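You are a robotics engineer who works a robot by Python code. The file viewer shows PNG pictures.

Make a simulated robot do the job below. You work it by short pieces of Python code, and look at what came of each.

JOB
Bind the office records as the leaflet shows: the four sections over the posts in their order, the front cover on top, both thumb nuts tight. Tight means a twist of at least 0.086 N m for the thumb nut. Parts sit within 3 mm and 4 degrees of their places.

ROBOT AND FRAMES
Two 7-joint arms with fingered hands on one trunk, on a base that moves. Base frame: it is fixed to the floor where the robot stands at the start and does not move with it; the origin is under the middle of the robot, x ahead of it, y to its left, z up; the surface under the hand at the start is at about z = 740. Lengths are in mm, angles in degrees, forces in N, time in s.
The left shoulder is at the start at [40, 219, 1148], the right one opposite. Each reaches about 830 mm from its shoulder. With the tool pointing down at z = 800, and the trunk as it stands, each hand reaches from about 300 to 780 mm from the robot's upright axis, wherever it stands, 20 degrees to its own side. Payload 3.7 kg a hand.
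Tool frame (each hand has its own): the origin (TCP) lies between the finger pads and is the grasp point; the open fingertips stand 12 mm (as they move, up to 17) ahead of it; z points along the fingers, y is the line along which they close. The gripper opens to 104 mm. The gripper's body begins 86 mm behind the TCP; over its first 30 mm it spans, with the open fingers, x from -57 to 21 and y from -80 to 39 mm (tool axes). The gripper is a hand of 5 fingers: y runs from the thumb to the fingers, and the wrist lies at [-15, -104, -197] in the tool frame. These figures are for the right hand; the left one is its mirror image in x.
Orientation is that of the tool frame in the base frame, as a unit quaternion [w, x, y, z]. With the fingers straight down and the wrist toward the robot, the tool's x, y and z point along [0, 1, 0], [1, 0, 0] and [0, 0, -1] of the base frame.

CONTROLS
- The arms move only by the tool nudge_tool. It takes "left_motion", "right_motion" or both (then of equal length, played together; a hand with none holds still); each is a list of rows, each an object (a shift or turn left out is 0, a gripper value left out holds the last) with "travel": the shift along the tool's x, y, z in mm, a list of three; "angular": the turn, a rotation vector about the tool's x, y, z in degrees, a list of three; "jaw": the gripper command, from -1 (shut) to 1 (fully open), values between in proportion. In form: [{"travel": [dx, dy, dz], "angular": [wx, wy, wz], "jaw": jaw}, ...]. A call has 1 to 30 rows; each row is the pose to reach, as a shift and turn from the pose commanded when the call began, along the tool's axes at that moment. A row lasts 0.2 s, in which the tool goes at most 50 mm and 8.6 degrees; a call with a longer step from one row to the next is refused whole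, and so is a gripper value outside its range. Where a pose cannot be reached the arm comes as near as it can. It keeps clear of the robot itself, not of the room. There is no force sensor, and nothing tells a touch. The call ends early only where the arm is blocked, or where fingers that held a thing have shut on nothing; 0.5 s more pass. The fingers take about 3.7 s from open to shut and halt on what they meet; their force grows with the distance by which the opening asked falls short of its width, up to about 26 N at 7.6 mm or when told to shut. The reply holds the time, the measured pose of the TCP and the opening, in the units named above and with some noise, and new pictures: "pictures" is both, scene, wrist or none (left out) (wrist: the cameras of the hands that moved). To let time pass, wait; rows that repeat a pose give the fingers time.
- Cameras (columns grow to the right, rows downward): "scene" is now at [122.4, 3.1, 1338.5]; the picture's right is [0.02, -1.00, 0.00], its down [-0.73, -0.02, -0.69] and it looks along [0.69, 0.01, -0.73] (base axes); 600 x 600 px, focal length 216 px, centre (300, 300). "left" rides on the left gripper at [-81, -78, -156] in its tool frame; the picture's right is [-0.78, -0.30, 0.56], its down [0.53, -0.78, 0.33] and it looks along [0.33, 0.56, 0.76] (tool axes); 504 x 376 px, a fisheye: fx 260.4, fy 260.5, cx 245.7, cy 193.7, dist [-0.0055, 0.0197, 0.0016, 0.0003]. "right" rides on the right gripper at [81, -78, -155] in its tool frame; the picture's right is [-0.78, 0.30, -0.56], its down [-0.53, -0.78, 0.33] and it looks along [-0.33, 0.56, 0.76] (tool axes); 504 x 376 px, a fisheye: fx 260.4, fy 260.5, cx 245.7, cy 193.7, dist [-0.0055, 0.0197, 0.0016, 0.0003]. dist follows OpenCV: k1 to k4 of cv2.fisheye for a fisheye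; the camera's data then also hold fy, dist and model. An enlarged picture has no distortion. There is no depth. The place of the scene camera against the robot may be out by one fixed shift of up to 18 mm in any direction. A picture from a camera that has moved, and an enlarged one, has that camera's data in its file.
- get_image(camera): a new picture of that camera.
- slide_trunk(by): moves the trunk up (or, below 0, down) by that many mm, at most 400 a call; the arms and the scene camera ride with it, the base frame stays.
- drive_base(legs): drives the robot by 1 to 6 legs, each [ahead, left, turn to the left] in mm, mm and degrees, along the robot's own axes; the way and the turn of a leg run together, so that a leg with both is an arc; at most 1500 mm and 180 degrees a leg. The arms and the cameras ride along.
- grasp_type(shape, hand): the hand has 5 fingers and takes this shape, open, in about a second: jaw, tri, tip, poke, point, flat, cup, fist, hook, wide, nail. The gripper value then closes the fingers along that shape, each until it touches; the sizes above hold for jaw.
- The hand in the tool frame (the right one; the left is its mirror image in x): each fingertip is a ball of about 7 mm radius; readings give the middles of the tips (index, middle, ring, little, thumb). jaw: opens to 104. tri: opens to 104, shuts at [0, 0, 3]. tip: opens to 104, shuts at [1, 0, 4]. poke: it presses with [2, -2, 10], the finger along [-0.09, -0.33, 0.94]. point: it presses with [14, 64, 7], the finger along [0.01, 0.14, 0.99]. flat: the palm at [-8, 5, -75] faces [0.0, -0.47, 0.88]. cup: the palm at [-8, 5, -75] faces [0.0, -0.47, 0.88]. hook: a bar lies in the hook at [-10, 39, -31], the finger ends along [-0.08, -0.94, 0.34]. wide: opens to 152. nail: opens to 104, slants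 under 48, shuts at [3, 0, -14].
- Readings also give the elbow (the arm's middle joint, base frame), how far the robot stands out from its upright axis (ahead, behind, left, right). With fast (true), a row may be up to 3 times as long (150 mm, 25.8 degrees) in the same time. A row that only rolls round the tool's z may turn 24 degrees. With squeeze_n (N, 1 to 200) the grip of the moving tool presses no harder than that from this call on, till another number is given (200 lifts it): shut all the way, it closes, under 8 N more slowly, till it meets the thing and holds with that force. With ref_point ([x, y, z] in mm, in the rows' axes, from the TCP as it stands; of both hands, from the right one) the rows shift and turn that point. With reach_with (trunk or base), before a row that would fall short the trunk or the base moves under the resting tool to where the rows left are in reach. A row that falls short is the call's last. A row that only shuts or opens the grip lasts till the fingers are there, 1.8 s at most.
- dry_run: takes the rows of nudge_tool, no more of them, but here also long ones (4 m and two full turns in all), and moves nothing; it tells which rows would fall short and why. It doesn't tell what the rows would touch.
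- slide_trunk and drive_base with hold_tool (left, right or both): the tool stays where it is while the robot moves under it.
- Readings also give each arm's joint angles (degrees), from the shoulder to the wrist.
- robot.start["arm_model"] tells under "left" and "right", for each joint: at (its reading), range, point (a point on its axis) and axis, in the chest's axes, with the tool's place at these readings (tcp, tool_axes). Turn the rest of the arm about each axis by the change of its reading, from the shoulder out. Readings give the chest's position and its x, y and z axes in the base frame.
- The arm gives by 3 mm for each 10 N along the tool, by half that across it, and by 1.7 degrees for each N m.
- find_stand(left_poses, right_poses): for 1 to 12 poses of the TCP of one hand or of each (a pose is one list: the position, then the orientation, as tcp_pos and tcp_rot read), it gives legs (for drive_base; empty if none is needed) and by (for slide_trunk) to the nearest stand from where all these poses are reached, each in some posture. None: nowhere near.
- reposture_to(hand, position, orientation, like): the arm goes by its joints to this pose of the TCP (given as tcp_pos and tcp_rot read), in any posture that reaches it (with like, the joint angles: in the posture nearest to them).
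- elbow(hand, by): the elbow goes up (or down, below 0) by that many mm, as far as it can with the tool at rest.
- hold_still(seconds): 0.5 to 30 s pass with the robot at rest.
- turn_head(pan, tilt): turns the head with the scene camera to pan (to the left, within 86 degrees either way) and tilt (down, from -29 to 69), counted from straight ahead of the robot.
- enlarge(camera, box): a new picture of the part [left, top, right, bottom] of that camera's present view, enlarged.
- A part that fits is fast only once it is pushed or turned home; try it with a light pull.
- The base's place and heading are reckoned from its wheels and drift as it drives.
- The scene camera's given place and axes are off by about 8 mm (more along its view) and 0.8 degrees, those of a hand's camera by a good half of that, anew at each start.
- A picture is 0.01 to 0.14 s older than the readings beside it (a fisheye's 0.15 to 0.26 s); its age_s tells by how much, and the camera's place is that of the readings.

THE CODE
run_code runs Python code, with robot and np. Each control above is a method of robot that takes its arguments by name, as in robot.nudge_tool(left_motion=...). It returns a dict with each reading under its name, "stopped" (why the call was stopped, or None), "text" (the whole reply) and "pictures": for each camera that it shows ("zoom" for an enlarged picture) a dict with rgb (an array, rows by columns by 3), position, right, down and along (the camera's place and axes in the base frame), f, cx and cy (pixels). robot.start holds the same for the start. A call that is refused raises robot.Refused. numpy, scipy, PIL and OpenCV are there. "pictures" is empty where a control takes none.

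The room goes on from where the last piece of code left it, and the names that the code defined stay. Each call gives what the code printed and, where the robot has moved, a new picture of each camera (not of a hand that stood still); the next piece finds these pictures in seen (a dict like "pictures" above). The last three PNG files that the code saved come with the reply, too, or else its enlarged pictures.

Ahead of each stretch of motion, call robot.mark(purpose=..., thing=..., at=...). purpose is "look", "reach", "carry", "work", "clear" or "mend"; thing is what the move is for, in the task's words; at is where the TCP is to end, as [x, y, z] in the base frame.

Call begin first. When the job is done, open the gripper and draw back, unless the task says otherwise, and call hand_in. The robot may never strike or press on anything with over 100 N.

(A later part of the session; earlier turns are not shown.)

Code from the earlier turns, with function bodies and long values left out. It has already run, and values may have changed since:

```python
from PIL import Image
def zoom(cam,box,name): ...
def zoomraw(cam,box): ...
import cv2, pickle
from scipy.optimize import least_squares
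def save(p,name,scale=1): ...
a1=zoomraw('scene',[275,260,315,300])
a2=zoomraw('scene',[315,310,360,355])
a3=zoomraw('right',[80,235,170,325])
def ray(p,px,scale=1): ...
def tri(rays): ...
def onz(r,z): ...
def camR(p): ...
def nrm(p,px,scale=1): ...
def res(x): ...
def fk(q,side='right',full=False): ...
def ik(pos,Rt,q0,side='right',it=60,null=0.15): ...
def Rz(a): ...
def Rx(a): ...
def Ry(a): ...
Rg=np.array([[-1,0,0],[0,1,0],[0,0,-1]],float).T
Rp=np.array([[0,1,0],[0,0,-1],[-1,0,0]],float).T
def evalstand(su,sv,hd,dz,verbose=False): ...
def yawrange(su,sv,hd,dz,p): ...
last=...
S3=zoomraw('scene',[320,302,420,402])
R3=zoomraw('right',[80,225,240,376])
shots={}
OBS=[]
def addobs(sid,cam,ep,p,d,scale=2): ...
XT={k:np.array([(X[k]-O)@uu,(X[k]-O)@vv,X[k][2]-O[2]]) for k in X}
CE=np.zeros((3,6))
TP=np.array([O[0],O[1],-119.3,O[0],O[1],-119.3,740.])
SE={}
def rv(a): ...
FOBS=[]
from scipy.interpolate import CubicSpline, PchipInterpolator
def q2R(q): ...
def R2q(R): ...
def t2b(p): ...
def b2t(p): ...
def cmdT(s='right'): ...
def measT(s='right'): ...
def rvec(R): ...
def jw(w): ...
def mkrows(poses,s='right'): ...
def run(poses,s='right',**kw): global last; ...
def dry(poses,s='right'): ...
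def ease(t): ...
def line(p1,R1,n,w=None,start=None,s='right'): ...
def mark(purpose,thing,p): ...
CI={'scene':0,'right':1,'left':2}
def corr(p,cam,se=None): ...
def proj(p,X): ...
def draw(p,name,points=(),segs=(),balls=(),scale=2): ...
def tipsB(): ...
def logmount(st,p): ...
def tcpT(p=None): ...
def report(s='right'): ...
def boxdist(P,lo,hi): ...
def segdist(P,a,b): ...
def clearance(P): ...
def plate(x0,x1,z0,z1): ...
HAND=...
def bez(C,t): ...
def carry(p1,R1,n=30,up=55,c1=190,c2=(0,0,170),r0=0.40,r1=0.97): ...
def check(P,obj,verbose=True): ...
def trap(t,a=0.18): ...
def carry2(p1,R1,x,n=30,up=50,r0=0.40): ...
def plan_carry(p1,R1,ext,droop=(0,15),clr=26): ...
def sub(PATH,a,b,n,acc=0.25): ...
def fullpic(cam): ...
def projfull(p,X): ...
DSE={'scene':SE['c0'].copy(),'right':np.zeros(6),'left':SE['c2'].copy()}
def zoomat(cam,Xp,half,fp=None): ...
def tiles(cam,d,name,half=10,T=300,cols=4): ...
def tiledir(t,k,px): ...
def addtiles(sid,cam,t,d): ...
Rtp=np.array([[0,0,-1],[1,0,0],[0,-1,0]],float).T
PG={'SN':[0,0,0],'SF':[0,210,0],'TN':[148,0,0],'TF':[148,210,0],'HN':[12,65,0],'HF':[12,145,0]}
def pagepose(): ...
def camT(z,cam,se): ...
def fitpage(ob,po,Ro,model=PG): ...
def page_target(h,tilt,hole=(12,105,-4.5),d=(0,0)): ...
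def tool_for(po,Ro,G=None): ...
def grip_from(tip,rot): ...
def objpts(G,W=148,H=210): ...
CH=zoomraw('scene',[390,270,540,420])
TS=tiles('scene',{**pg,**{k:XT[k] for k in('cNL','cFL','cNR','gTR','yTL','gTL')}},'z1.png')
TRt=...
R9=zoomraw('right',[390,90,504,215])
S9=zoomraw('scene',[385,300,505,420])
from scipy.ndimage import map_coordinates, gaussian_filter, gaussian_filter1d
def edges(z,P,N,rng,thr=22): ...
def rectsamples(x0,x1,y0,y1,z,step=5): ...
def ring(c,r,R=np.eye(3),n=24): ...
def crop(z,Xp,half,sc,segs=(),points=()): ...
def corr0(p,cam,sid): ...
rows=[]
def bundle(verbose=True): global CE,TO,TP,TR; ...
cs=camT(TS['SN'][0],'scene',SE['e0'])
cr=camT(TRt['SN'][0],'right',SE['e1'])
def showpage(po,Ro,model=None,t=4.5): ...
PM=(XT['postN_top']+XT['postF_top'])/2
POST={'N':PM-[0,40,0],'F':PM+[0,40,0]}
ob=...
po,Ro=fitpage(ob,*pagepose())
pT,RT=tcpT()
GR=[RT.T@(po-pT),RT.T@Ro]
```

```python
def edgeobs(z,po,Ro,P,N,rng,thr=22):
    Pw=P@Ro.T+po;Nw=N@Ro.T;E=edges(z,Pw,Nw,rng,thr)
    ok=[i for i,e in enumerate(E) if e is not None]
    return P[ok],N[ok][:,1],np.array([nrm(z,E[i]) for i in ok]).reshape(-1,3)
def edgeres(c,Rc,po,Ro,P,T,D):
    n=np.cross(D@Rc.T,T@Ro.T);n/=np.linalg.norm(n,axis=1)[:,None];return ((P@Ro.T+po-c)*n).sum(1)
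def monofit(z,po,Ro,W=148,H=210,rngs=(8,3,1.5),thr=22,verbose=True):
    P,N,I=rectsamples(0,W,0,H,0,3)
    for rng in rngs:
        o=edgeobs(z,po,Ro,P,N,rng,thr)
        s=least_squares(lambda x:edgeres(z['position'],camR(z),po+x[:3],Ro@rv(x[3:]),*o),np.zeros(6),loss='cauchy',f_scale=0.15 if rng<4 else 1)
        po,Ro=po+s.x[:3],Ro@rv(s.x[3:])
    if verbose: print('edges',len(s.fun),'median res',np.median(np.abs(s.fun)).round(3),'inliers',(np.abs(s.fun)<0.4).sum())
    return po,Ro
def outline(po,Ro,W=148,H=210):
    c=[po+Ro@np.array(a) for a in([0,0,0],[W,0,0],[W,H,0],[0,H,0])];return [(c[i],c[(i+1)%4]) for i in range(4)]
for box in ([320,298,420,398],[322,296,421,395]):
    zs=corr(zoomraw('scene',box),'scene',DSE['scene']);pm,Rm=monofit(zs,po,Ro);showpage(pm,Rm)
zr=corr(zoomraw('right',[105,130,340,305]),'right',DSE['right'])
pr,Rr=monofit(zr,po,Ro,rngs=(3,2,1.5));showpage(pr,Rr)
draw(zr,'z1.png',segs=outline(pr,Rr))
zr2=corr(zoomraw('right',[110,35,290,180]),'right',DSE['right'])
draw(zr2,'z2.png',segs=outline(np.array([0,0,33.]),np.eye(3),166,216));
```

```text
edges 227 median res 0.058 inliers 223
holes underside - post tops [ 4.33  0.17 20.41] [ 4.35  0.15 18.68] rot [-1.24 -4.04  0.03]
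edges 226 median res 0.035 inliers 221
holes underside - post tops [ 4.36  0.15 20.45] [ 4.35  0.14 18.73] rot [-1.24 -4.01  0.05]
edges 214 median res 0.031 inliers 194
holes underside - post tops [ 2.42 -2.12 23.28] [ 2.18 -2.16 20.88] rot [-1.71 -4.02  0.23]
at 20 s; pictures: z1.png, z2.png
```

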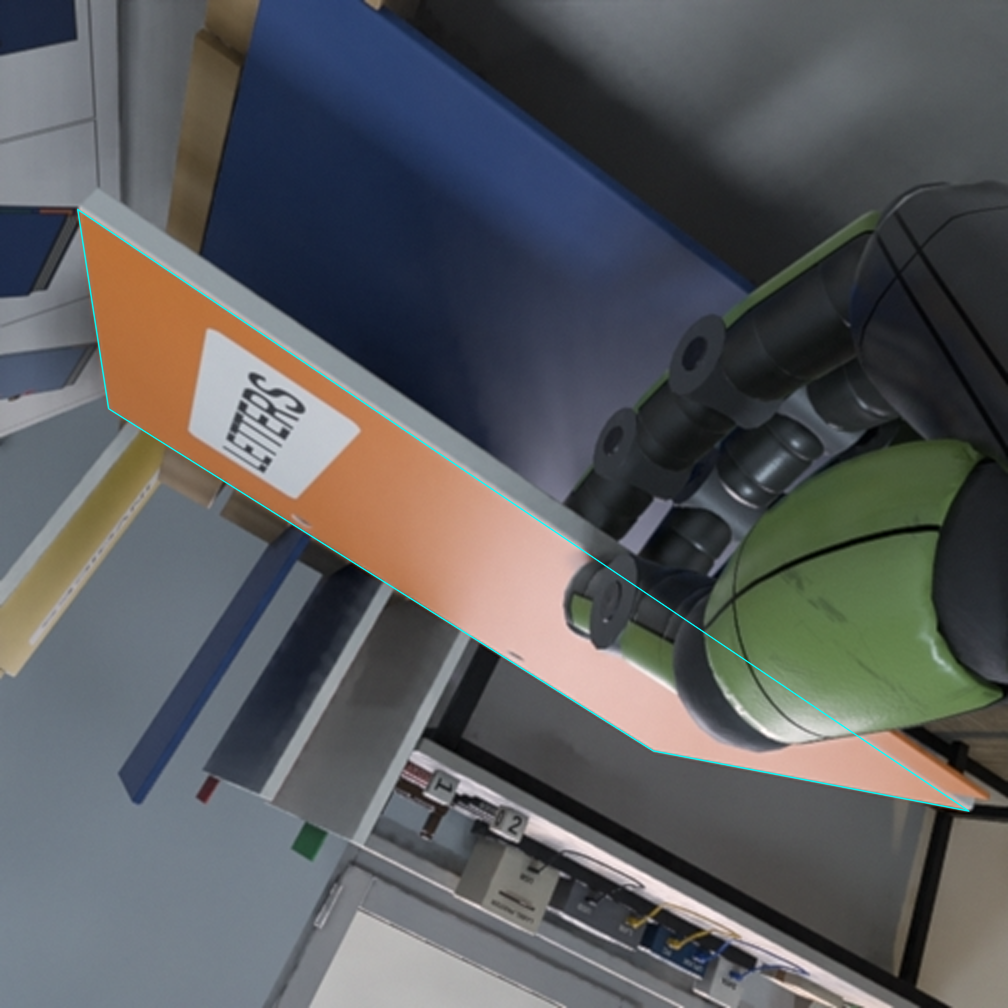

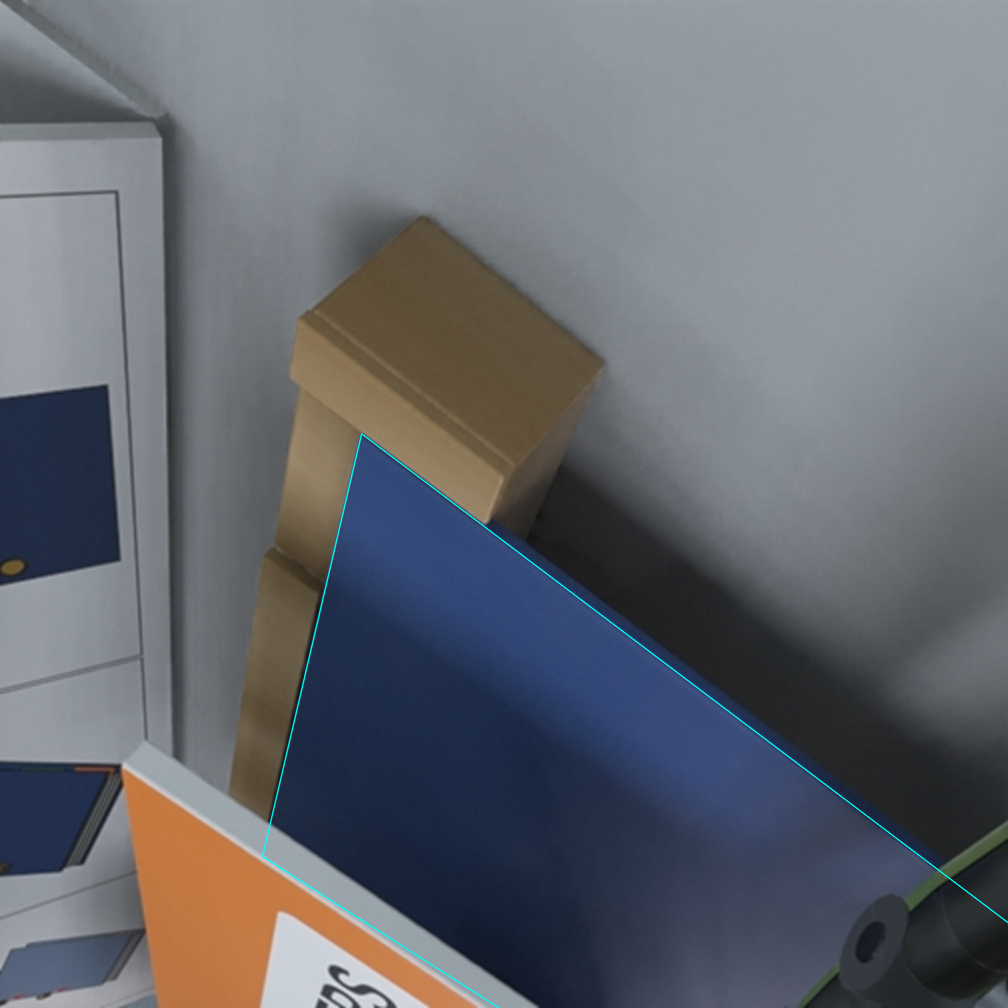

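```python
def monofit(z,po,Ro,W=148,H=210,rngs=(8,3,1.5),thr=22,verbose=True,ins=0.0):
    P,N,I=rectsamples(ins,W-ins,ins,H-ins,0,3)
    for rng in rngs:
        o=edgeobs(z,po,Ro,P,N,rng,thr)
        s=least_squares(lambda x:edgeres(z['position'],camR(z),po+x[:3],Ro@rv(x[3:]),*o),np.zeros(6),loss='cauchy',f_scale=0.15 if rng<4 else 1)
        po,Ro=po+s.x[:3],Ro@rv(s.x[3:])
    if verbose: print('edges',len(s.fun),'median res',np.median(np.abs(s.fun)).round(3),'inliers',(np.abs(s.fun)<0.4).sum())
    return po,Ro
for ins in (0.2,0.3,0.4,0.5):
    print(ins);showpage(*monofit(zs,pm,Rm,rngs=(2,1.5),ins=ins,verbose=False));showpage(*monofit(zr,pr,Rr,rngs=(2,1.5),ins=ins,verbose=False))
pm,Rm=monofit(zs,pm,Rm,rngs=(2,1.5),ins=0.35)
ims=[]
for k in ('SN','SF','HN','HF','TN','TF'):
    Xp=pm+Rm@np.array(PG[k]);z=corr(zoomat('scene',Xp,20),'scene',DSE['scene']);ims.append(crop(z,Xp,40,5))
Image.fromarray(np.vstack([np.hstack(ims[0::2]),np.hstack(ims[1::2])])).save('z1.png')
```

```text
0.2
holes underside - post tops [ 3.98 -0.75 21.79] [ 3.99 -0.77 19.99] rot [-1.29 -4.03  0.04]
holes underside - post tops [ 2.87 -2.01 23.42] [ 2.63 -2.04 21.01] rot [-1.72 -4.01  0.23]
0.3
holes underside - post tops [ 3.79 -1.21 22.47] [ 3.81 -1.23 20.63] rot [-1.32 -4.04  0.03]
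holes underside - post tops [ 3.11 -1.95 23.49] [ 2.87 -1.99 21.08] rot [-1.72 -4.    0.23]
0.4
holes underside - post tops [ 3.59 -1.67 23.15] [ 3.62 -1.69 21.27] rot [-1.35 -4.05  0.03]
holes underside - post tops [ 3.35 -1.9  23.56] [ 3.11 -1.94 21.15] rot [-1.72 -4.    0.23]
0.5
holes underside - post tops [ 3.4  -2.13 23.85] [ 3.44 -2.15 21.92] rot [-1.38 -4.05  0.02]
holes underside - post tops [ 3.59 -1.85 23.63] [ 3.35 -1.88 21.22] rot [-1.72 -4.    0.23]
edges 226 median res 0.038 inliers 221
at 20 s; pictures: z1.png
```

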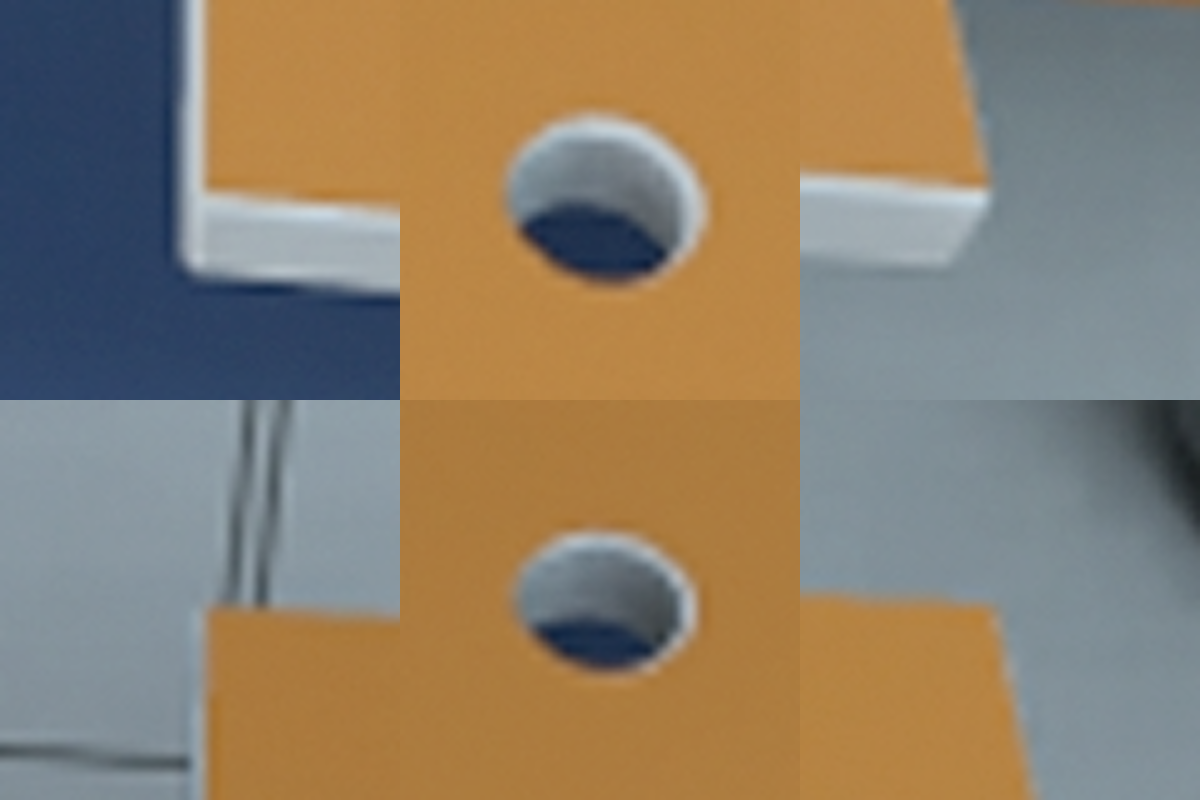

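```python
PART={'W':148,'H':210,'ins':0.45,'t':4.5,'model':PG,'hole':(12,105,-4.5),'thr':22}
def measure(rngs=(8,3,1.5),pic=True):
    global GR,PO,RO
    po,Ro=pagepose();kw=dict(W=PART['W'],H=PART['H'],ins=PART['ins'],thr=PART['thr'])
    zs=corr(zoomraw('scene',[320,298,420,398]),'scene',DSE['scene']);pm,Rm=monofit(zs,po,Ro,rngs=rngs,**kw);showpage(pm,Rm,PART['model'],PART['t'])
    zr=corr(zoomraw('right',[100,125,345,310]),'right',DSE['right']);pr,Rr=monofit(zr,pm,Rm,rngs=(4,2,1.5),**kw);showpage(pr,Rr,PART['model'],PART['t'])
    PO,RO=pm,Rm;pT,RT=tcpT();GR=[RT.T@(PO-pT),RT.T@RO];print('tcp',pT,'tcp in page',RO.T@(pT-PO),'rot in tool',rvec(RT.T@RO@Rtp.T))
    if pic:
        ims=[]
        for k in 'FN':
            z=corr(zoomat('scene',POST[k],20),'scene',DSE['scene']);ims.append(crop(z,POST[k],37,4,ring(POST[k],1.7)))
        a=np.vstack(ims);b=draw(zs,None,segs=outline(pm,Rm,PART['W'],PART['H'])+outline(np.array([0,0,33.]),np.eye(3),166,216),scale=1)
        Image.fromarray(np.hstack([a,b[:592]])).save('z1.png')
def cmd_for(pt,Rt):
    "commanded tool pose that takes the measured page pose to the target"
    pc,Rc=cmdT();pT,RT=tcpT();D=Rt@RO.T
    return pc+(pt+D@(pT-PO)-pT),D@Rc
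measure(pic=False)
p1,R1=cmd_for(*page_target(2.5,4.5));print(p1-cmdT()[0])
run(line(p1,R1,6));measure()
```

```text
edges 227 median res 0.053 inliers 223
holes underside - post tops [ 3.46 -1.88 23.46] [ 3.52 -1.9  21.55] rot [-1.37 -4.07  0.  ]
edges 213 median res 0.026 inliers 189
holes underside - post tops [ 3.56 -1.9  23.6 ] [ 3.3  -1.94 21.21] rot [-1.71 -3.99  0.25]
tcp [150.9  100.9   91.85] tcp in page [143.83  99.62  -5.85] rot in tool [-9.98 -4.65  4.47]
[ -3.55   1.8  -19.15]
t 22.2 stopped None | tcp [149.36 104.21  72.94] (raw [147.54 102.44  72.09] ) err [4.75 2.91 3.01] rot err [-0.23 -0.21  0.21] w 0.0
 tips [[4.9, 5.4, 3.2], [-10.2, 4.2, 3.1], [-26.6, 0.7, -1.7], [-42.9, 2.9, -11.4], [0.9, -8.7, 2.9]] 
 q [22.2, 64.0, -45.9, 84.6, 132.5, -55.4, 78.9] chest [342.8, 330.4, 1149.1]
edges 154 median res 0.124 inliers 129
holes underside - post tops [ 1.85 13.77 -5.91] [  1.59  13.11 -16.19] rot [-7.35 -8.82  0.75]
numpy/_core/fromnumeric.py:3860: RuntimeWarning: Mean of empty slice.
  return _methods._mean(a, axis=axis, dtype=dtype,
numpy/_core/_methods.py:144: RuntimeWarning: invalid value encountered in scalar divide
  ret = ret.dtype.type(ret / rcount)
edges 0 median res nan inliers 0
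holes underside - post tops [251.4  -37.99  67.3 ] [285.17 -45.91  75.27] rot [  1.71 -18.63 -25.76]
tcp [149.36 104.21  72.94] tcp in page [145.32  84.49  -4.62] rot in tool [-14.5   -5.17  11.35]
at 22 s; pictures: scene, right, z1.png
```

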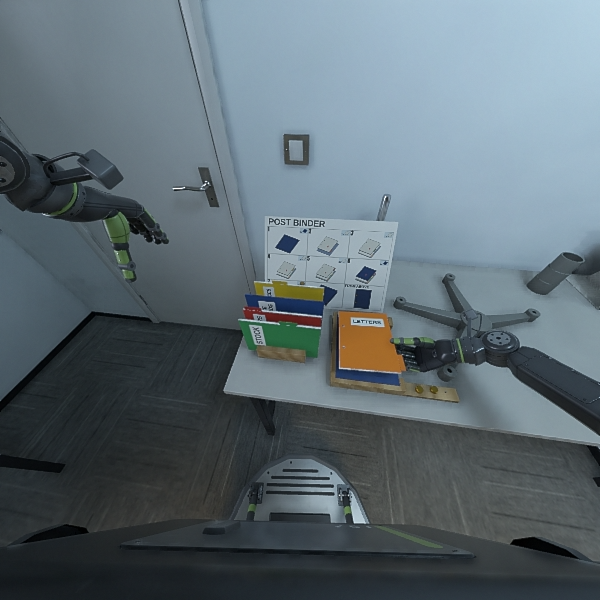

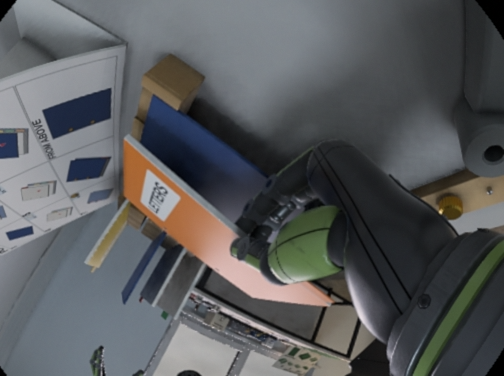

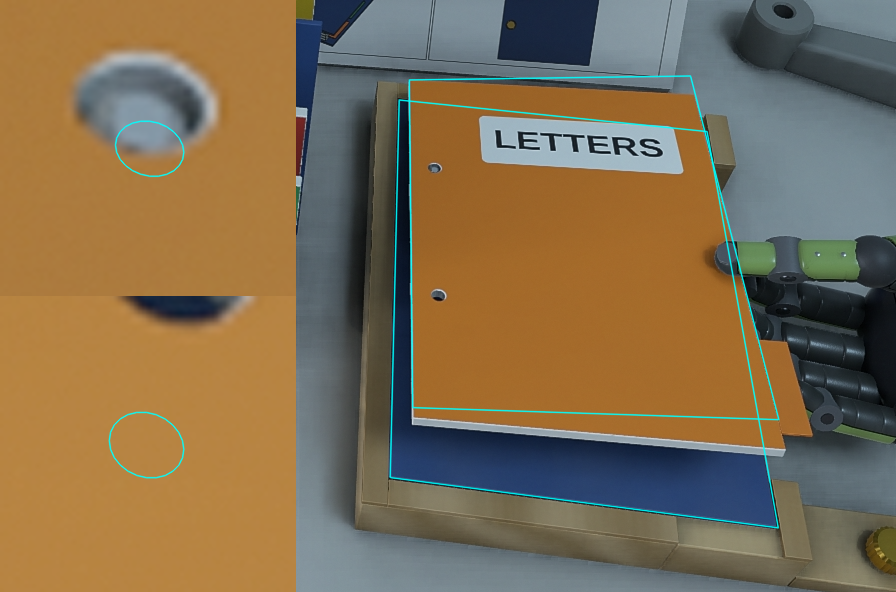

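```python
def initfit(z,po,Ro):
    im=z['rgb'].astype('uint8');hsv=cv2.cvtColor(cv2.GaussianBlur(im,(3,3),0),cv2.COLOR_RGB2HSV).astype(int)
    c=np.round(proj(z,po+Ro@[70,90,0])[0]).astype(int);h0=hsv[c[1],c[0]]
    dh=np.abs(hsv[...,0]-h0[0]);m=((np.minimum(dh,180-dh)<=4)&(hsv[...,1]>h0[1]*0.6)).astype('uint8')
    m=cv2.morphologyEx(m,cv2.MORPH_OPEN,np.ones((3,3),'uint8'))
    n,lab=cv2.connectedComponents(m);m=(lab==lab[c[1],c[0]]).astype('uint8')
    C=max(cv2.findContours(m,cv2.RETR_EXTERNAL,cv2.CHAIN_APPROX_NONE)[0],key=len)[::4,0]+0.5
    def res(x):
        q=proj(z,np.array([a for a,b in outline(po+x[:3],Ro@rv(x[3:]),PART['W'],PART['H'])]));d=[]
        for i in range(4):
            a,b=q[i],q[(i+1)%4];t=np.clip((C-a)@(b-a)/((b-a)@(b-a)),0,1);d.append(np.linalg.norm(C-a-t[:,None]*(b-a),axis=1))
        return np.min(d,0)
    x=np.zeros(6)
    for f in(10,3,1): x=least_squares(res,x,loss='cauchy',f_scale=f).x
    return po+x[:3],Ro@rv(x[3:])
def measure(rngs=(3,2,1.5),pic=True,init=None):
    global GR,PO,RO
    po,Ro=pagepose();kw=dict(W=PART['W'],H=PART['H'],ins=PART['ins'],thr=PART['thr'])
    zs=corr(zoomraw('scene',[320,298,420,398]),'scene',DSE['scene']);po,Ro=init or initfit(zs,po,Ro);pm,Rm=monofit(zs,po,Ro,rngs=rngs,**kw);showpage(pm,Rm,PART['model'],PART['t'])
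    zr=corr(zoomraw('right',[100,120,345,310]),'right',DSE['right']);pr,Rr=monofit(zr,pm,Rm,rngs=(4,2,1.5),**kw);showpage(pr,Rr,PART['model'],PART['t'])
    PO,RO=pm,Rm;pT,RT=tcpT();GR=[RT.T@(PO-pT),RT.T@RO];print('tcp',pT,'tcp in page',RO.T@(pT-PO),'(hand cam',Rr.T@(pT-pr),') rot in tool',rvec(RT.T@RO@Rtp.T))
    if pic:
        ims=[]
        for k in 'FN':
            z=corr(zoomat('scene',POST[k],20),'scene',DSE['scene']);ims.append(crop(z,POST[k],50,3,ring(POST[k],1.7)))
        a=np.vstack(ims);b=draw(zs,None,segs=outline(pm,Rm,PART['W'],PART['H'])+outline(np.array([0,0,33.]),np.eye(3),166,216),scale=1)
        Image.fromarray(np.hstack([a,b])).save('z1.png')
GR=grip_from([143.8,99.6,-5.8],[-10,-4.65,8])
measure()
save(zoomraw('right',[215,165,325,285]),'z2.png',1.5)
```

```text
edges 228 median res 0.073 inliers 223
holes underside - post tops [-0.41  0.62  9.33] [-0.59 -0.07 -1.14] rot [-7.51 -3.65  0.37]
edges 214 median res 0.023 inliers 192
holes underside - post tops [ 2.73 -1.4  11.31] [ 0.62 -1.97  2.04] rot [-6.62 -2.39  1.65]
tcp [149.36 104.21  72.94] tcp in page [146.2   99.59  -6.03] (hand cam [143.83  98.76  -5.44] ) rot in tool [-9.35 -4.59 11.69]
at 22 s; pictures: z1.png, z2.png
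```

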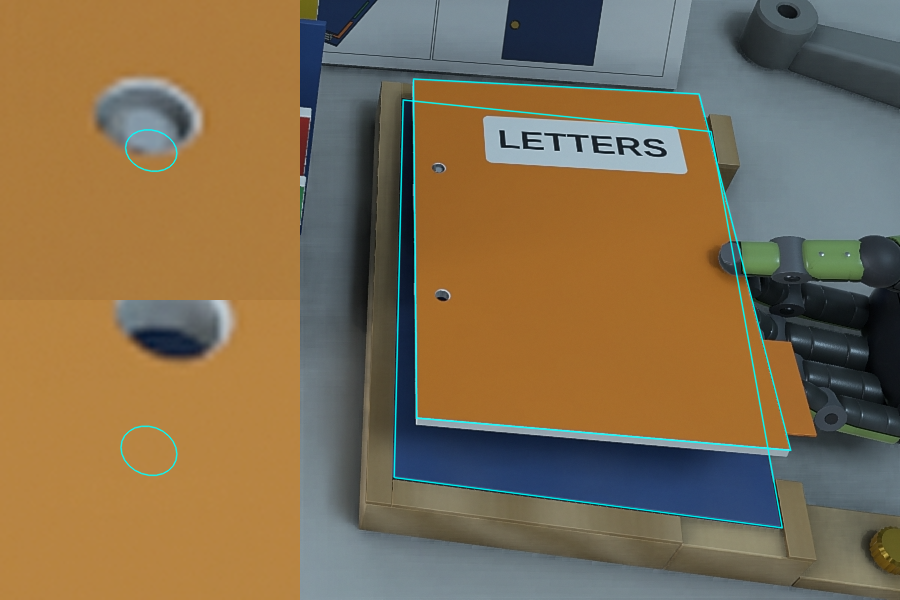

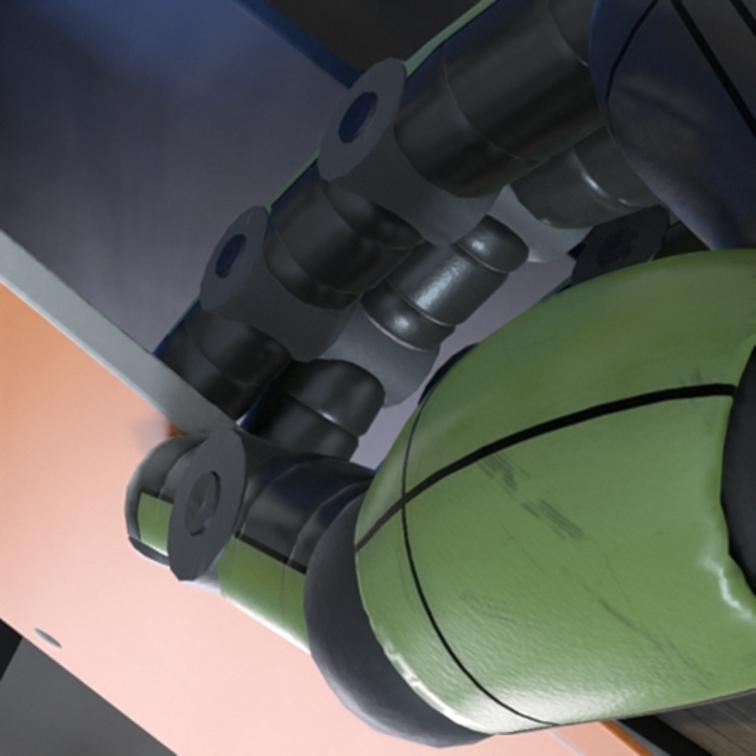

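```python
def page_target(h,tilt,roll=0,d=(0,0),yaw=0):
    Ro=Rz(yaw)@Ry(-tilt)@Rx(roll);return PM+[d[0],d[1],h]-Ro@np.array(PART['hole'],float),Ro
def tcpT(p=None): return cmdT()[0]+[2.5,0.7,3.5],cmdT()[1]
def report(s='right'):
    p,R=measT(s);pc,Rc=cmdT(s)
    print('t',last['time'],'stopped',last['stopped'],'| tcp',p,'err',p-pc,'rot err',rvec(R@Rc.T),'w',last[s+'_grip_width'])
    print(' tips',last[s+'_fingertips'],'\n q',last[s+'_joint angles'])
pT,RT=tcpT();GR=[RT.T@(PO-pT),RT.T@RO]
pt,Rt=page_target(0.5,7,-5.5,yaw=0.65);showpage(pt,Rt)
p1,R1=cmd_for(pt,Rt);print(p1-cmdT()[0],rvec(R1@Rp.T))
run(line(p1,R1,5));measure()
```

```text
holes underside - post tops [-0.02  0.18  4.31] [ 0.02 -0.18 -3.31] rot [-5.45 -7.03  0.31]
[-0.17 -0.17  3.91] [ 6.72  2.37 -4.18]
t 23.3 stopped None | tcp [146.9  101.74  74.49] err [2.46 0.61 0.65] rot err [-0.02 -0.12  0.03] w 0.0
 tips [[4.9, 5.4, 3.2], [-10.2, 4.2, 3.1], [-26.6, 0.7, -1.7], [-42.9, 2.9, -11.4], [0.9, -8.7, 2.9]] 
 q [22.6, 65.9, -46.5, 88.3, 129.3, -52.2, 80.8]
edges 226 median res 0.074 inliers 209
holes underside - post tops [-1.    0.56  0.66] [-0.56  0.27 -6.18] rot [-4.92 -7.41  0.  ]
edges 213 median res 0.14 inliers 142
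holes underside - post tops [5.16 5.5  0.64] [ 9.69  5.14 -5.51] rot [-4.65 -8.33 -2.92]
tcp [146.94 101.83  77.34] tcp in page [145.19  97.46  -3.39] (hand cam [137.47  99.05  -4.81] ) rot in tool [-9.95 -4.51 11.36]
at 23 s; pictures: scene, right, z1.png
```

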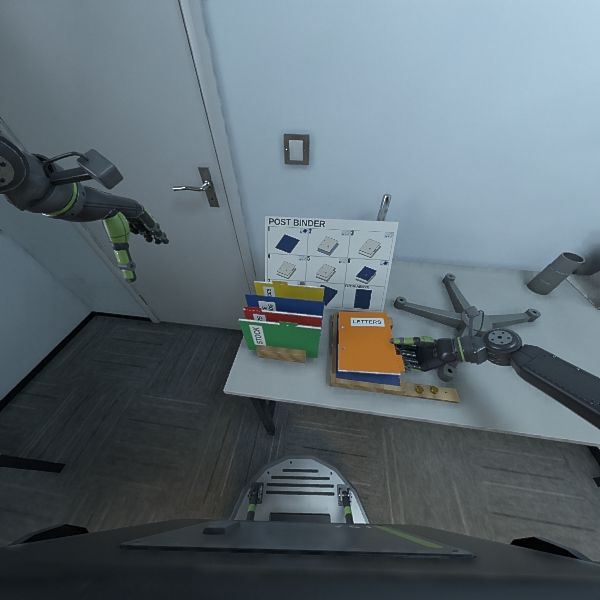

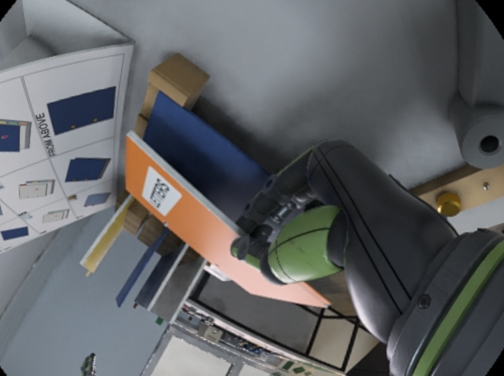

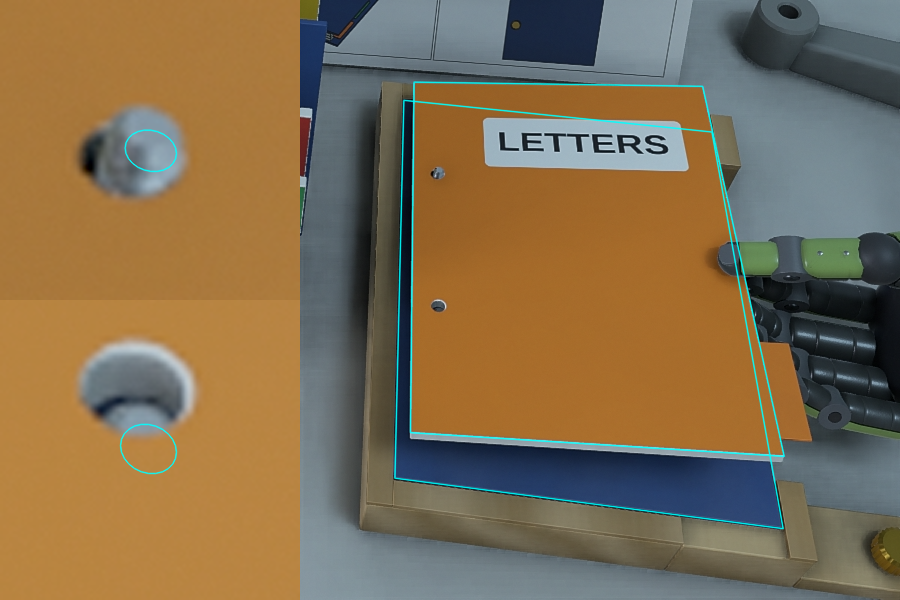

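```python
pt,Rt=page_target(-7.5,8.3,-0.5,d=(-0.3,0.3));showpage(pt,Rt)
p1,R1=cmd_for(pt,Rt);print(p1-cmdT()[0],rvec(R1@Rp.T))
run(line(p1,R1,5));measure()
save(zoomraw('scene',[380,315,470,405]),'z2.png',1.5)
```

```text
holes underside - post tops [-0.35  0.3  -7.15] [-0.25  0.3  -7.85] rot [-0.5  -8.3  -0.04]
[ 0.21 -0.97 -3.24] [11.15  1.66 -3.75]
t 24.5 stopped None | tcp [147.8   99.72  70.29] err [ 3.14 -0.43 -0.3 ] rot err [-0.1   0.05  0.04] w 0.0
 tips [[4.9, 5.4, 3.2], [-10.2, 4.2, 3.1], [-26.6, 0.7, -1.7], [-42.9, 2.9, -11.4], [0.9, -8.7, 2.9]] 
 q [20.6, 66.3, -45.3, 89.4, 129.0, -49.3, 76.7]
edges 227 median res 0.066 inliers 213
holes underside - post tops [-0.36 -0.46 -5.96] [-0.58 -0.46 -6.73] rot [-0.54 -7.99  0.19]
edges 213 median res 0.033 inliers 197
holes underside - post tops [ 0.42 -2.66 -6.1 ] [-0.03 -2.68 -7.68] rot [-1.11 -8.21  0.4 ]
tcp [147.15 100.85  74.09] tcp in page [145.16  97.7   -3.85] (hand cam [144.57  99.31  -3.76] ) rot in tool [-9.62 -4.71 11.42]
at 25 s; pictures: scene, right, z1.png, z2.png
```

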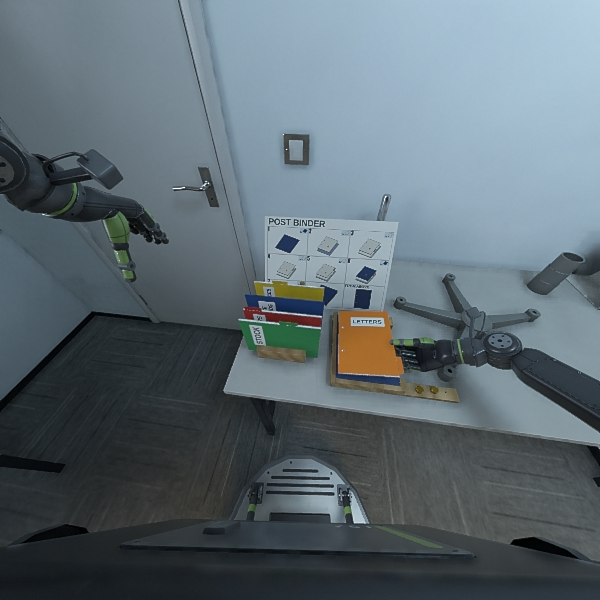

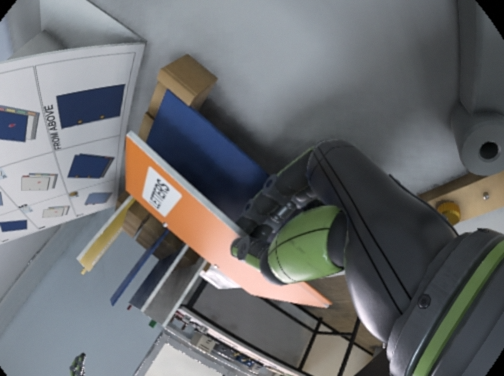

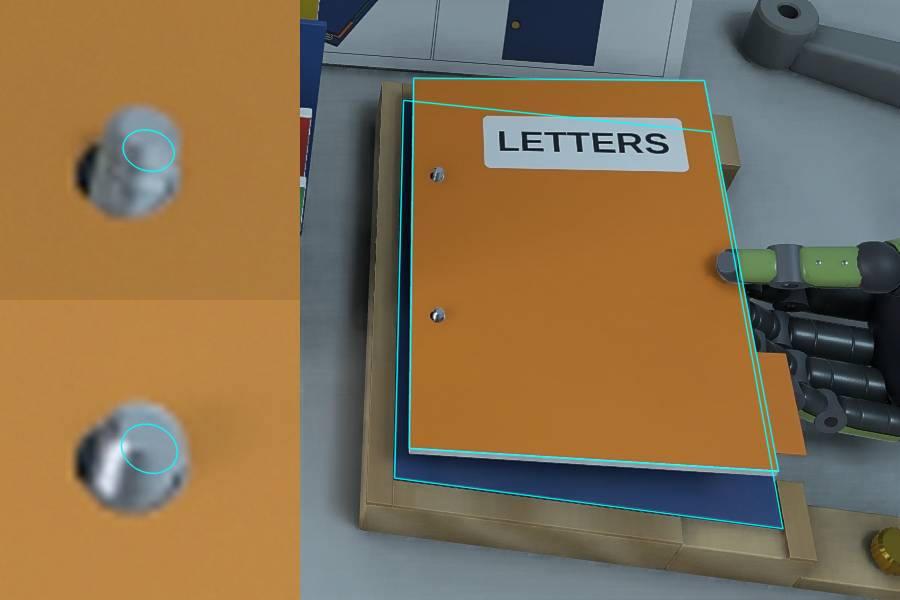

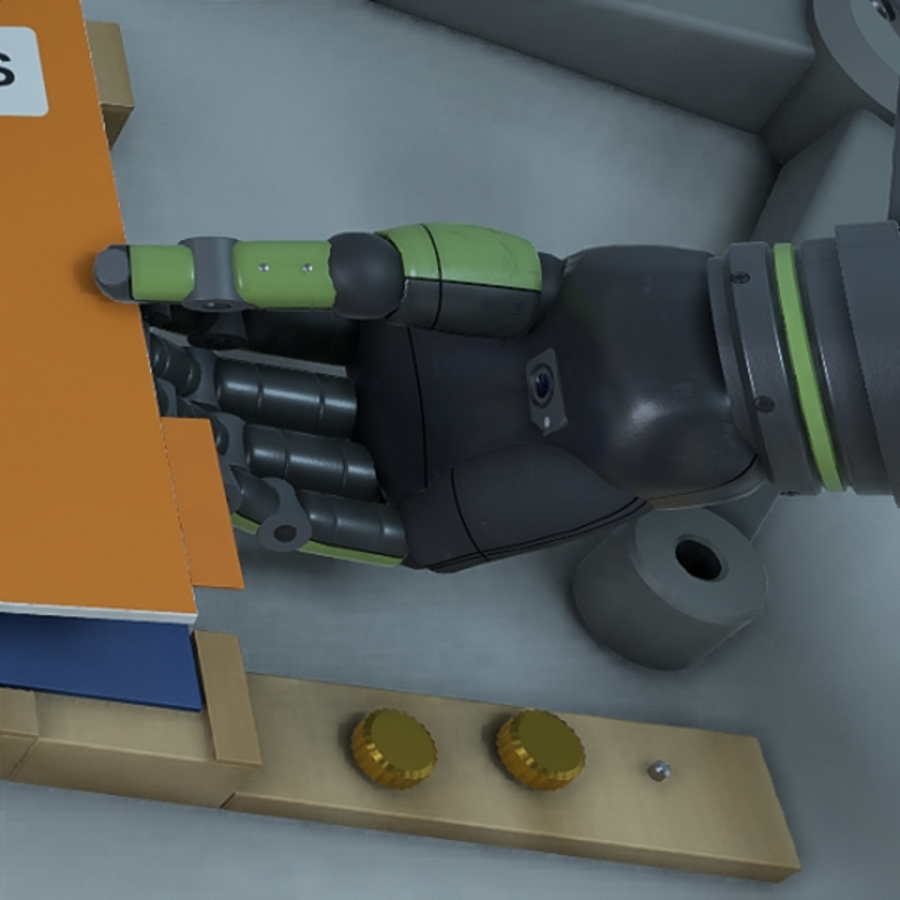

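```python
def keypath(keys,ts,n,ref,w):
    "keys: (u,v,z of a tool point, pitch nose-down, roll, yaw); the first key is the present pose"
    pc,Rc=cmdT();off=tcpT()[0]-pc;ref=np.array(ref,float)
    K=[np.r_[pc+off+Rc@ref,rvec(Rc@Rp.T)]]+[np.r_[k[:3],rvec(Rz(k[5])@Ry(-k[3])@Rx(k[4]))] for k in keys]
    f=PchipInterpolator([0]+list(ts),np.array(K));out=[]
    for i in range(1,n+1):
        k=f(i);R=rv(k[3:])@Rp;out.append((k[:3]-off-R@ref,R,w))
    print('from',K[0]);return out
P=keypath([(143.5,101.5,61,3,9,-3.5),(144,101,61,10,4,-3),(148,100,55,24,1,-1),(154,100,51.5,30,0,0),(170,100,55,33,0,0),(174,100,60,35,0,0)],[2,4,7,9,12,13],13,(0,14.5,4),14)
for p,R,w in P: print(p,rvec(R@Rp.T))
dry(P)
mark('clear','orange section',P[-1][0])
run(P)
zs=corr(zoomraw('scene',[320,298,420,398]),'scene',DSE['scene']);save(zs,'z1.png',1.5)
```

```text
from [142.84 103.92  60.01  11.15   1.66  -3.75]
[144.46  98.85  71.47] [10.32 -0.59 -3.52]
[144.1   98.34  72.01] [ 8.9  -3.27 -3.26]
[143.53  98.74  72.26] [ 6.29 -6.42 -2.98]
[142.87  99.22  72.44] [  3.73 -10.1   -2.64]
[142.49  99.21  71.38] [  2.43 -14.64  -2.08]
[142.59  99.08  68.88] [  1.45 -19.67  -1.38]
[143.25  99.09  66.37] [  0.78 -24.01  -0.78]
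[144.88  99.23  63.99] [  0.25 -27.51  -0.27]
[147.71  99.3   62.56] [  0. -30.   0.]
[152.25  99.3   62.92] [  0.   -31.15   0.  ]
[157.93  99.3   64.08] [  0.   -31.94   0.  ]
[162.96  99.3   65.84] [  0. -33.   0.]
[166.46  99.3   70.67] [  0. -35.   0.]
every row is in reach
right fingertips at the last pose, as now bent (base frame): [[641.0, -88.0, 807.0], [628.0, -80.0, 808.0], [612.0, -73.0, 813.0], [594.0, -74.0, 818.0], [641.0, -79.0, 819.0]]
t 27.6 stopped None | tcp [167.43  98.21  72.69] err [ 0.97 -1.09  2.02] rot err [ 0.09 -0.2  -0.07] w 15.2
 tips [[6.0, 14.5, 4.7], [-11.4, 13.7, 3.8], [-28.0, 14.3, 0.0], [-42.0, 16.4, -11.8], [1.7, -15.5, 2.9]] 
 q [45.3, 66.9, -58.9, 101.9, 86.4, -72.0, 125.0]
at 28 s; pictures: scene, right, z1.png
```

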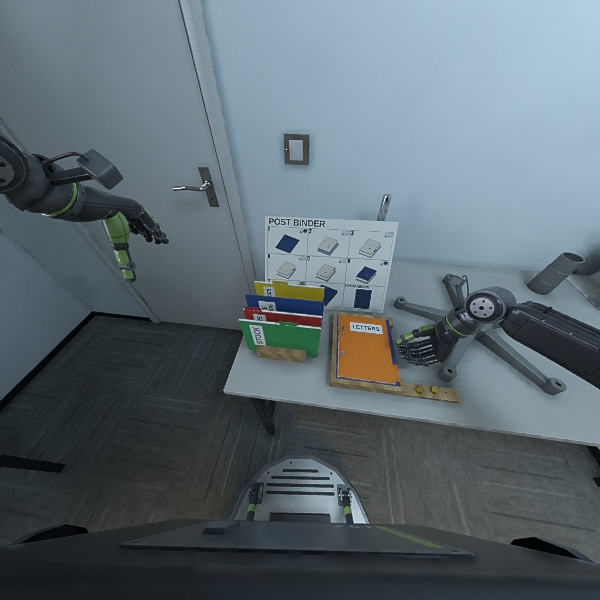

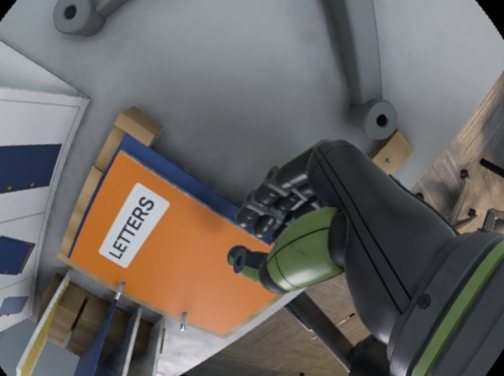

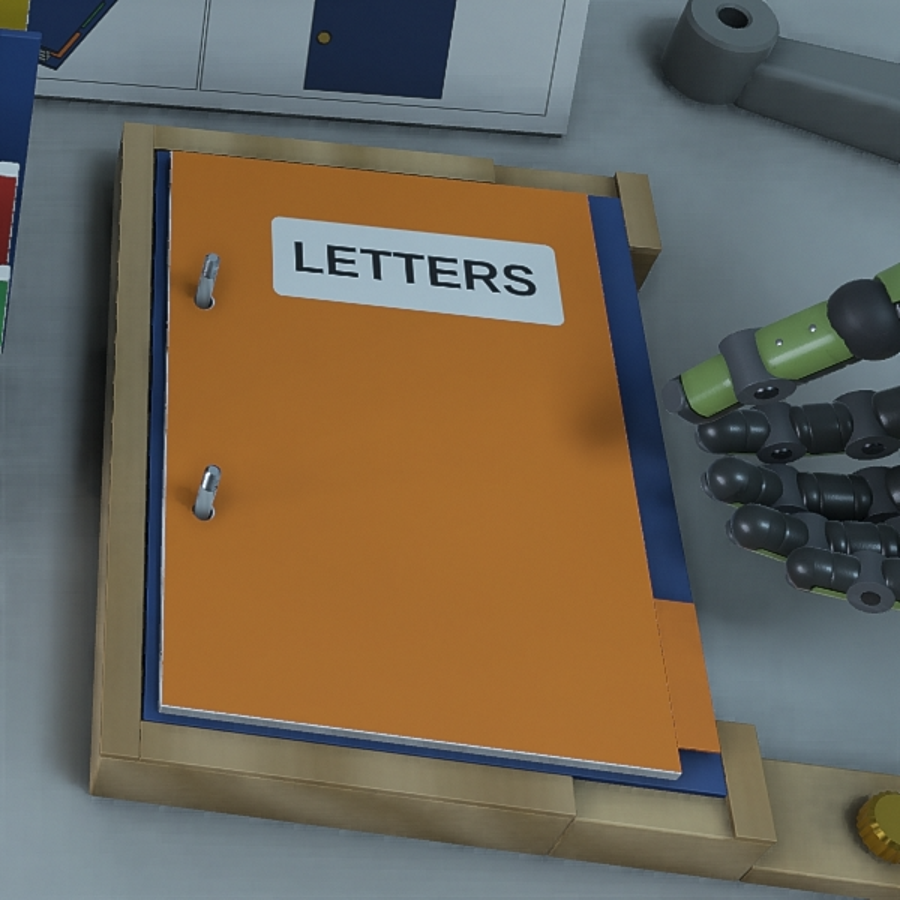

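```python
REF=corr(S3,'scene',SE['b0'])
def frame_samples():
    P=[];N=[]
    def add(a,b,n):
        a=np.array(a,float);b=np.array(b,float);L=np.linalg.norm(b-a);t=(b-a)/L
        for s in np.arange(0,L,3): P.append(a+s*t);N.append((np.array(n,float),t))
    add([-12,-5,0],[-12,200,0],[1,0,0]);add([-5,-12,0],[170,-12,0],[0,1,0])
    return np.array(P),np.array(N)
def regscene(z):
    "turn the camera a hair so that the fixed tray frame lines up with the reference picture"
    sh=[];A=[]
    for c,sz in (((-8,-8,31.5),(9,7)),((122,-9,30),(9,6)),((174,-7,31),(8,7)),((-9,221,31.5),(7,10))):
        g=np.stack(np.meshgrid(np.arange(-sz[0],sz[0],0.25),np.arange(-sz[1],sz[1],0.25)),-1);Pw=np.c_[g.reshape(-1,2),np.zeros(g.size//2)]+c
        a=proj(REF,Pw)-.5;b=proj(z,Pw)-.5
        Ia=gaussian_filter(REF['rgb'].astype(float),(0.8,0.8,0));Ib=gaussian_filter(z['rgb'].astype(float),(0.8,0.8,0))
        def samp(I,xy): v=np.stack([map_coordinates(I[...,j],[xy[:,1],xy[:,0]],order=1) for j in(0,2)]);v=v-v.mean(1,keepdims=True);return (v/v.std()).ravel()
        ta=samp(Ia,a);s=least_squares(lambda d:samp(Ib,b+d)-ta,[0.01,0.01],diff_step=None,loss='soft_l1',f_scale=0.3);sh.append(s.x)
    sh=np.array(sh);m=np.median(sh,0);q=dict(z);q['cx']=z['cx']+m[0];q['cy']=z['cy']+m[1];print('frame shift px',m,'spread',np.abs(sh-m).max(0))
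    q['shift']=m/z['f'];return q
zs=regscene(zs)
po,Ro=monofit(zs,np.array([4,3,37.5]),np.eye(3),rngs=(2,1.5,1.5),ins=0.45);print(po);showpage(po,Ro)
zr=corr(zoomraw('right',[95,265,215,345]),'right',DSE['right']);save(zr,'z1.png',1.5)
zr=corr(zoomraw('right',[95,105,215,205]),'right',DSE['right']);save(zr,'z2.png',1.5)
print([(k,XT[k]) for k in XT if k[1]=='T'])
```

```text
frame shift px [ 0.17 -0.75] spread [0.27 0.76]
edges 227 median res 0.055 inliers 225
[ 4.31  1.28 38.87]
holes underside - post tops [  0.68  -1.83 -26.71] [  0.91  -1.83 -26.62] rot [ 0.06 -0.23 -0.16]
[('gTR', array([-52.63,  63.11, 155.97])), ('gTRb', array([-52.38,  67.71, 156.03])), ('gTL', array([-262.46,   62.84,  155.89])), ('rTR', array([-52.47,  99.23, 155.72])), ('rTL', array([-262.44,   98.75,  155.81])), ('bTR', array([-49.56, 136.31, 173.82])), ('bTL', array([-265.4 ,  136.19,  173.76])), ('oTR', array([-52.74, 171.13, 156.05])), ('oTL', array([-262.54,  171.16,  155.99])), ('yTR', array([-52.58, 206.82, 156.35])), ('yTL', array([-262.33,  207.23,  156.28]))]
at 28 s; pictures: z1.png, z2.png
```

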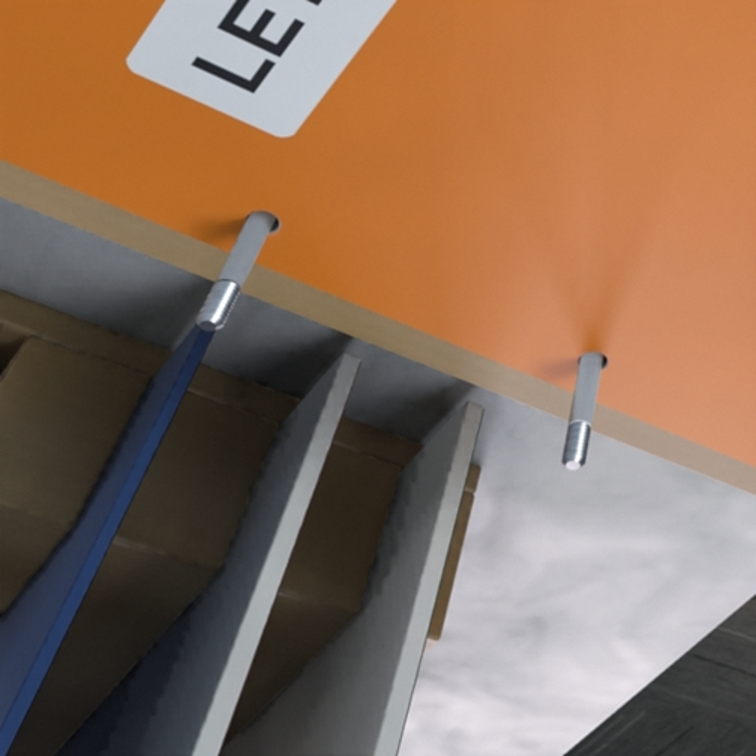

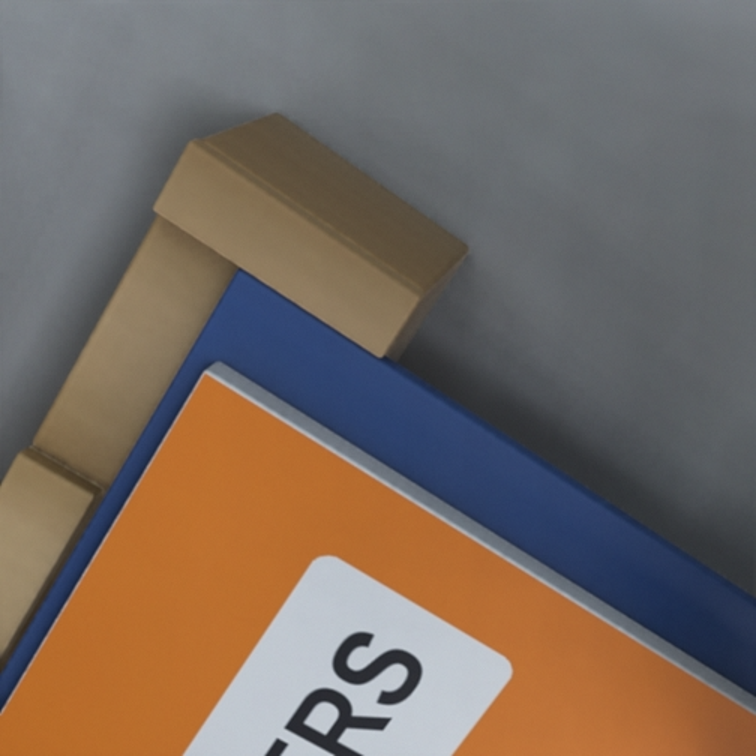

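```python
def swing(p1,R1,n,c0,c1,w=None,r0=0.0,r1=0.9,acc=0.25):
    p0,R0=cmdT();p1=np.array(p1,float);t=np.linspace(0,1,150)[:,None]
    B=sum(c*k*t**i*(1-t)**(3-i) for i,(c,k) in enumerate(zip([p0,p0+c0,p1+c1,p1],(1,3,3,1))))
    s=np.r_[0,np.cumsum(np.linalg.norm(np.diff(B,axis=0),axis=1))];d=rvec(R0.T@R1)
    return [(np.array([np.interp(trap(i/n,acc)*s[-1],s,B[:,k]) for k in range(3)]),R0@rv(d*trap((i/n-r0)/(r1-r0),0.17)),w) for i in range(1,n+1)]
def check(P,obj=None,skip=0):
    pp,Rr=cmdT();st=[];o=[];hh=[]
    for p,R,w in P:
        d=clearance(obj@R.T+p) if obj is not None else {'-':999};h=clearance(HAND@R.T+p);k=min(d,key=d.get);kh=min(h,key=h.get)
        o.append('%s%d'%(k[:2],d[k]));hh.append('%s%d'%(kh[:2],h[kh]));st.append((np.linalg.norm(p-pp),np.linalg.norm(rvec(Rr.T@R))));pp,Rr=p,R
    if obj is not None: print('part',' '.join(o))
    print('hand',' '.join(hh));print('max step',np.max(st,0),'top',max(p[0][2] for p in P).round())
def dry(poses,s='right'):
    r=robot.dry_run(**{s+'_motion':mkrows(poses,s)});ok=r['text'].startswith('every row is in reach');print(r['text'].split('\n')[0] if ok else r['text']);return ok
P=swing([-163,67.5,182],Rg,20,[0,0,150],[40,0,100],None)
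check(P)
if dry(P):
    mark('reach','green section',[-163,68,151.5]);run(P)
    S=corr(zoomraw('scene',[232,270,332,370]),'scene',DSE['scene']);draw(S,'z1.png',points=[XT[k] for k in XT if k[1]=='T'],scale=1.3);
    save(zoomraw('right',[200,165,320,295]),'z2.png',1.3)
```

```text
hand tr0 tr0 tr9 tr26 tr47 tr68 tr86 tr102 r86 g71 r59 r50 r52 r51 g43 r36 r26 r17 r12 r11
max step [28.44  6.85] top 231.0
every row is in reach
t 32.6 stopped None | tcp [-160.77   67.21  182.39] err [ 2.23 -0.29  0.39] rot err [ 0.1  -0.06  0.29] w 15.2
 tips [[6.0, 14.5, 4.7], [-11.4, 13.7, 3.8], [-28.0, 14.3, 0.0], [-42.0, 16.4, -11.8], [1.7, -15.5, 2.9]] 
 q [88.9, 6.7, -93.7, 105.8, 52.0, -96.5, 104.7]
at 33 s; pictures: scene, right, z1.png, z2.png
```

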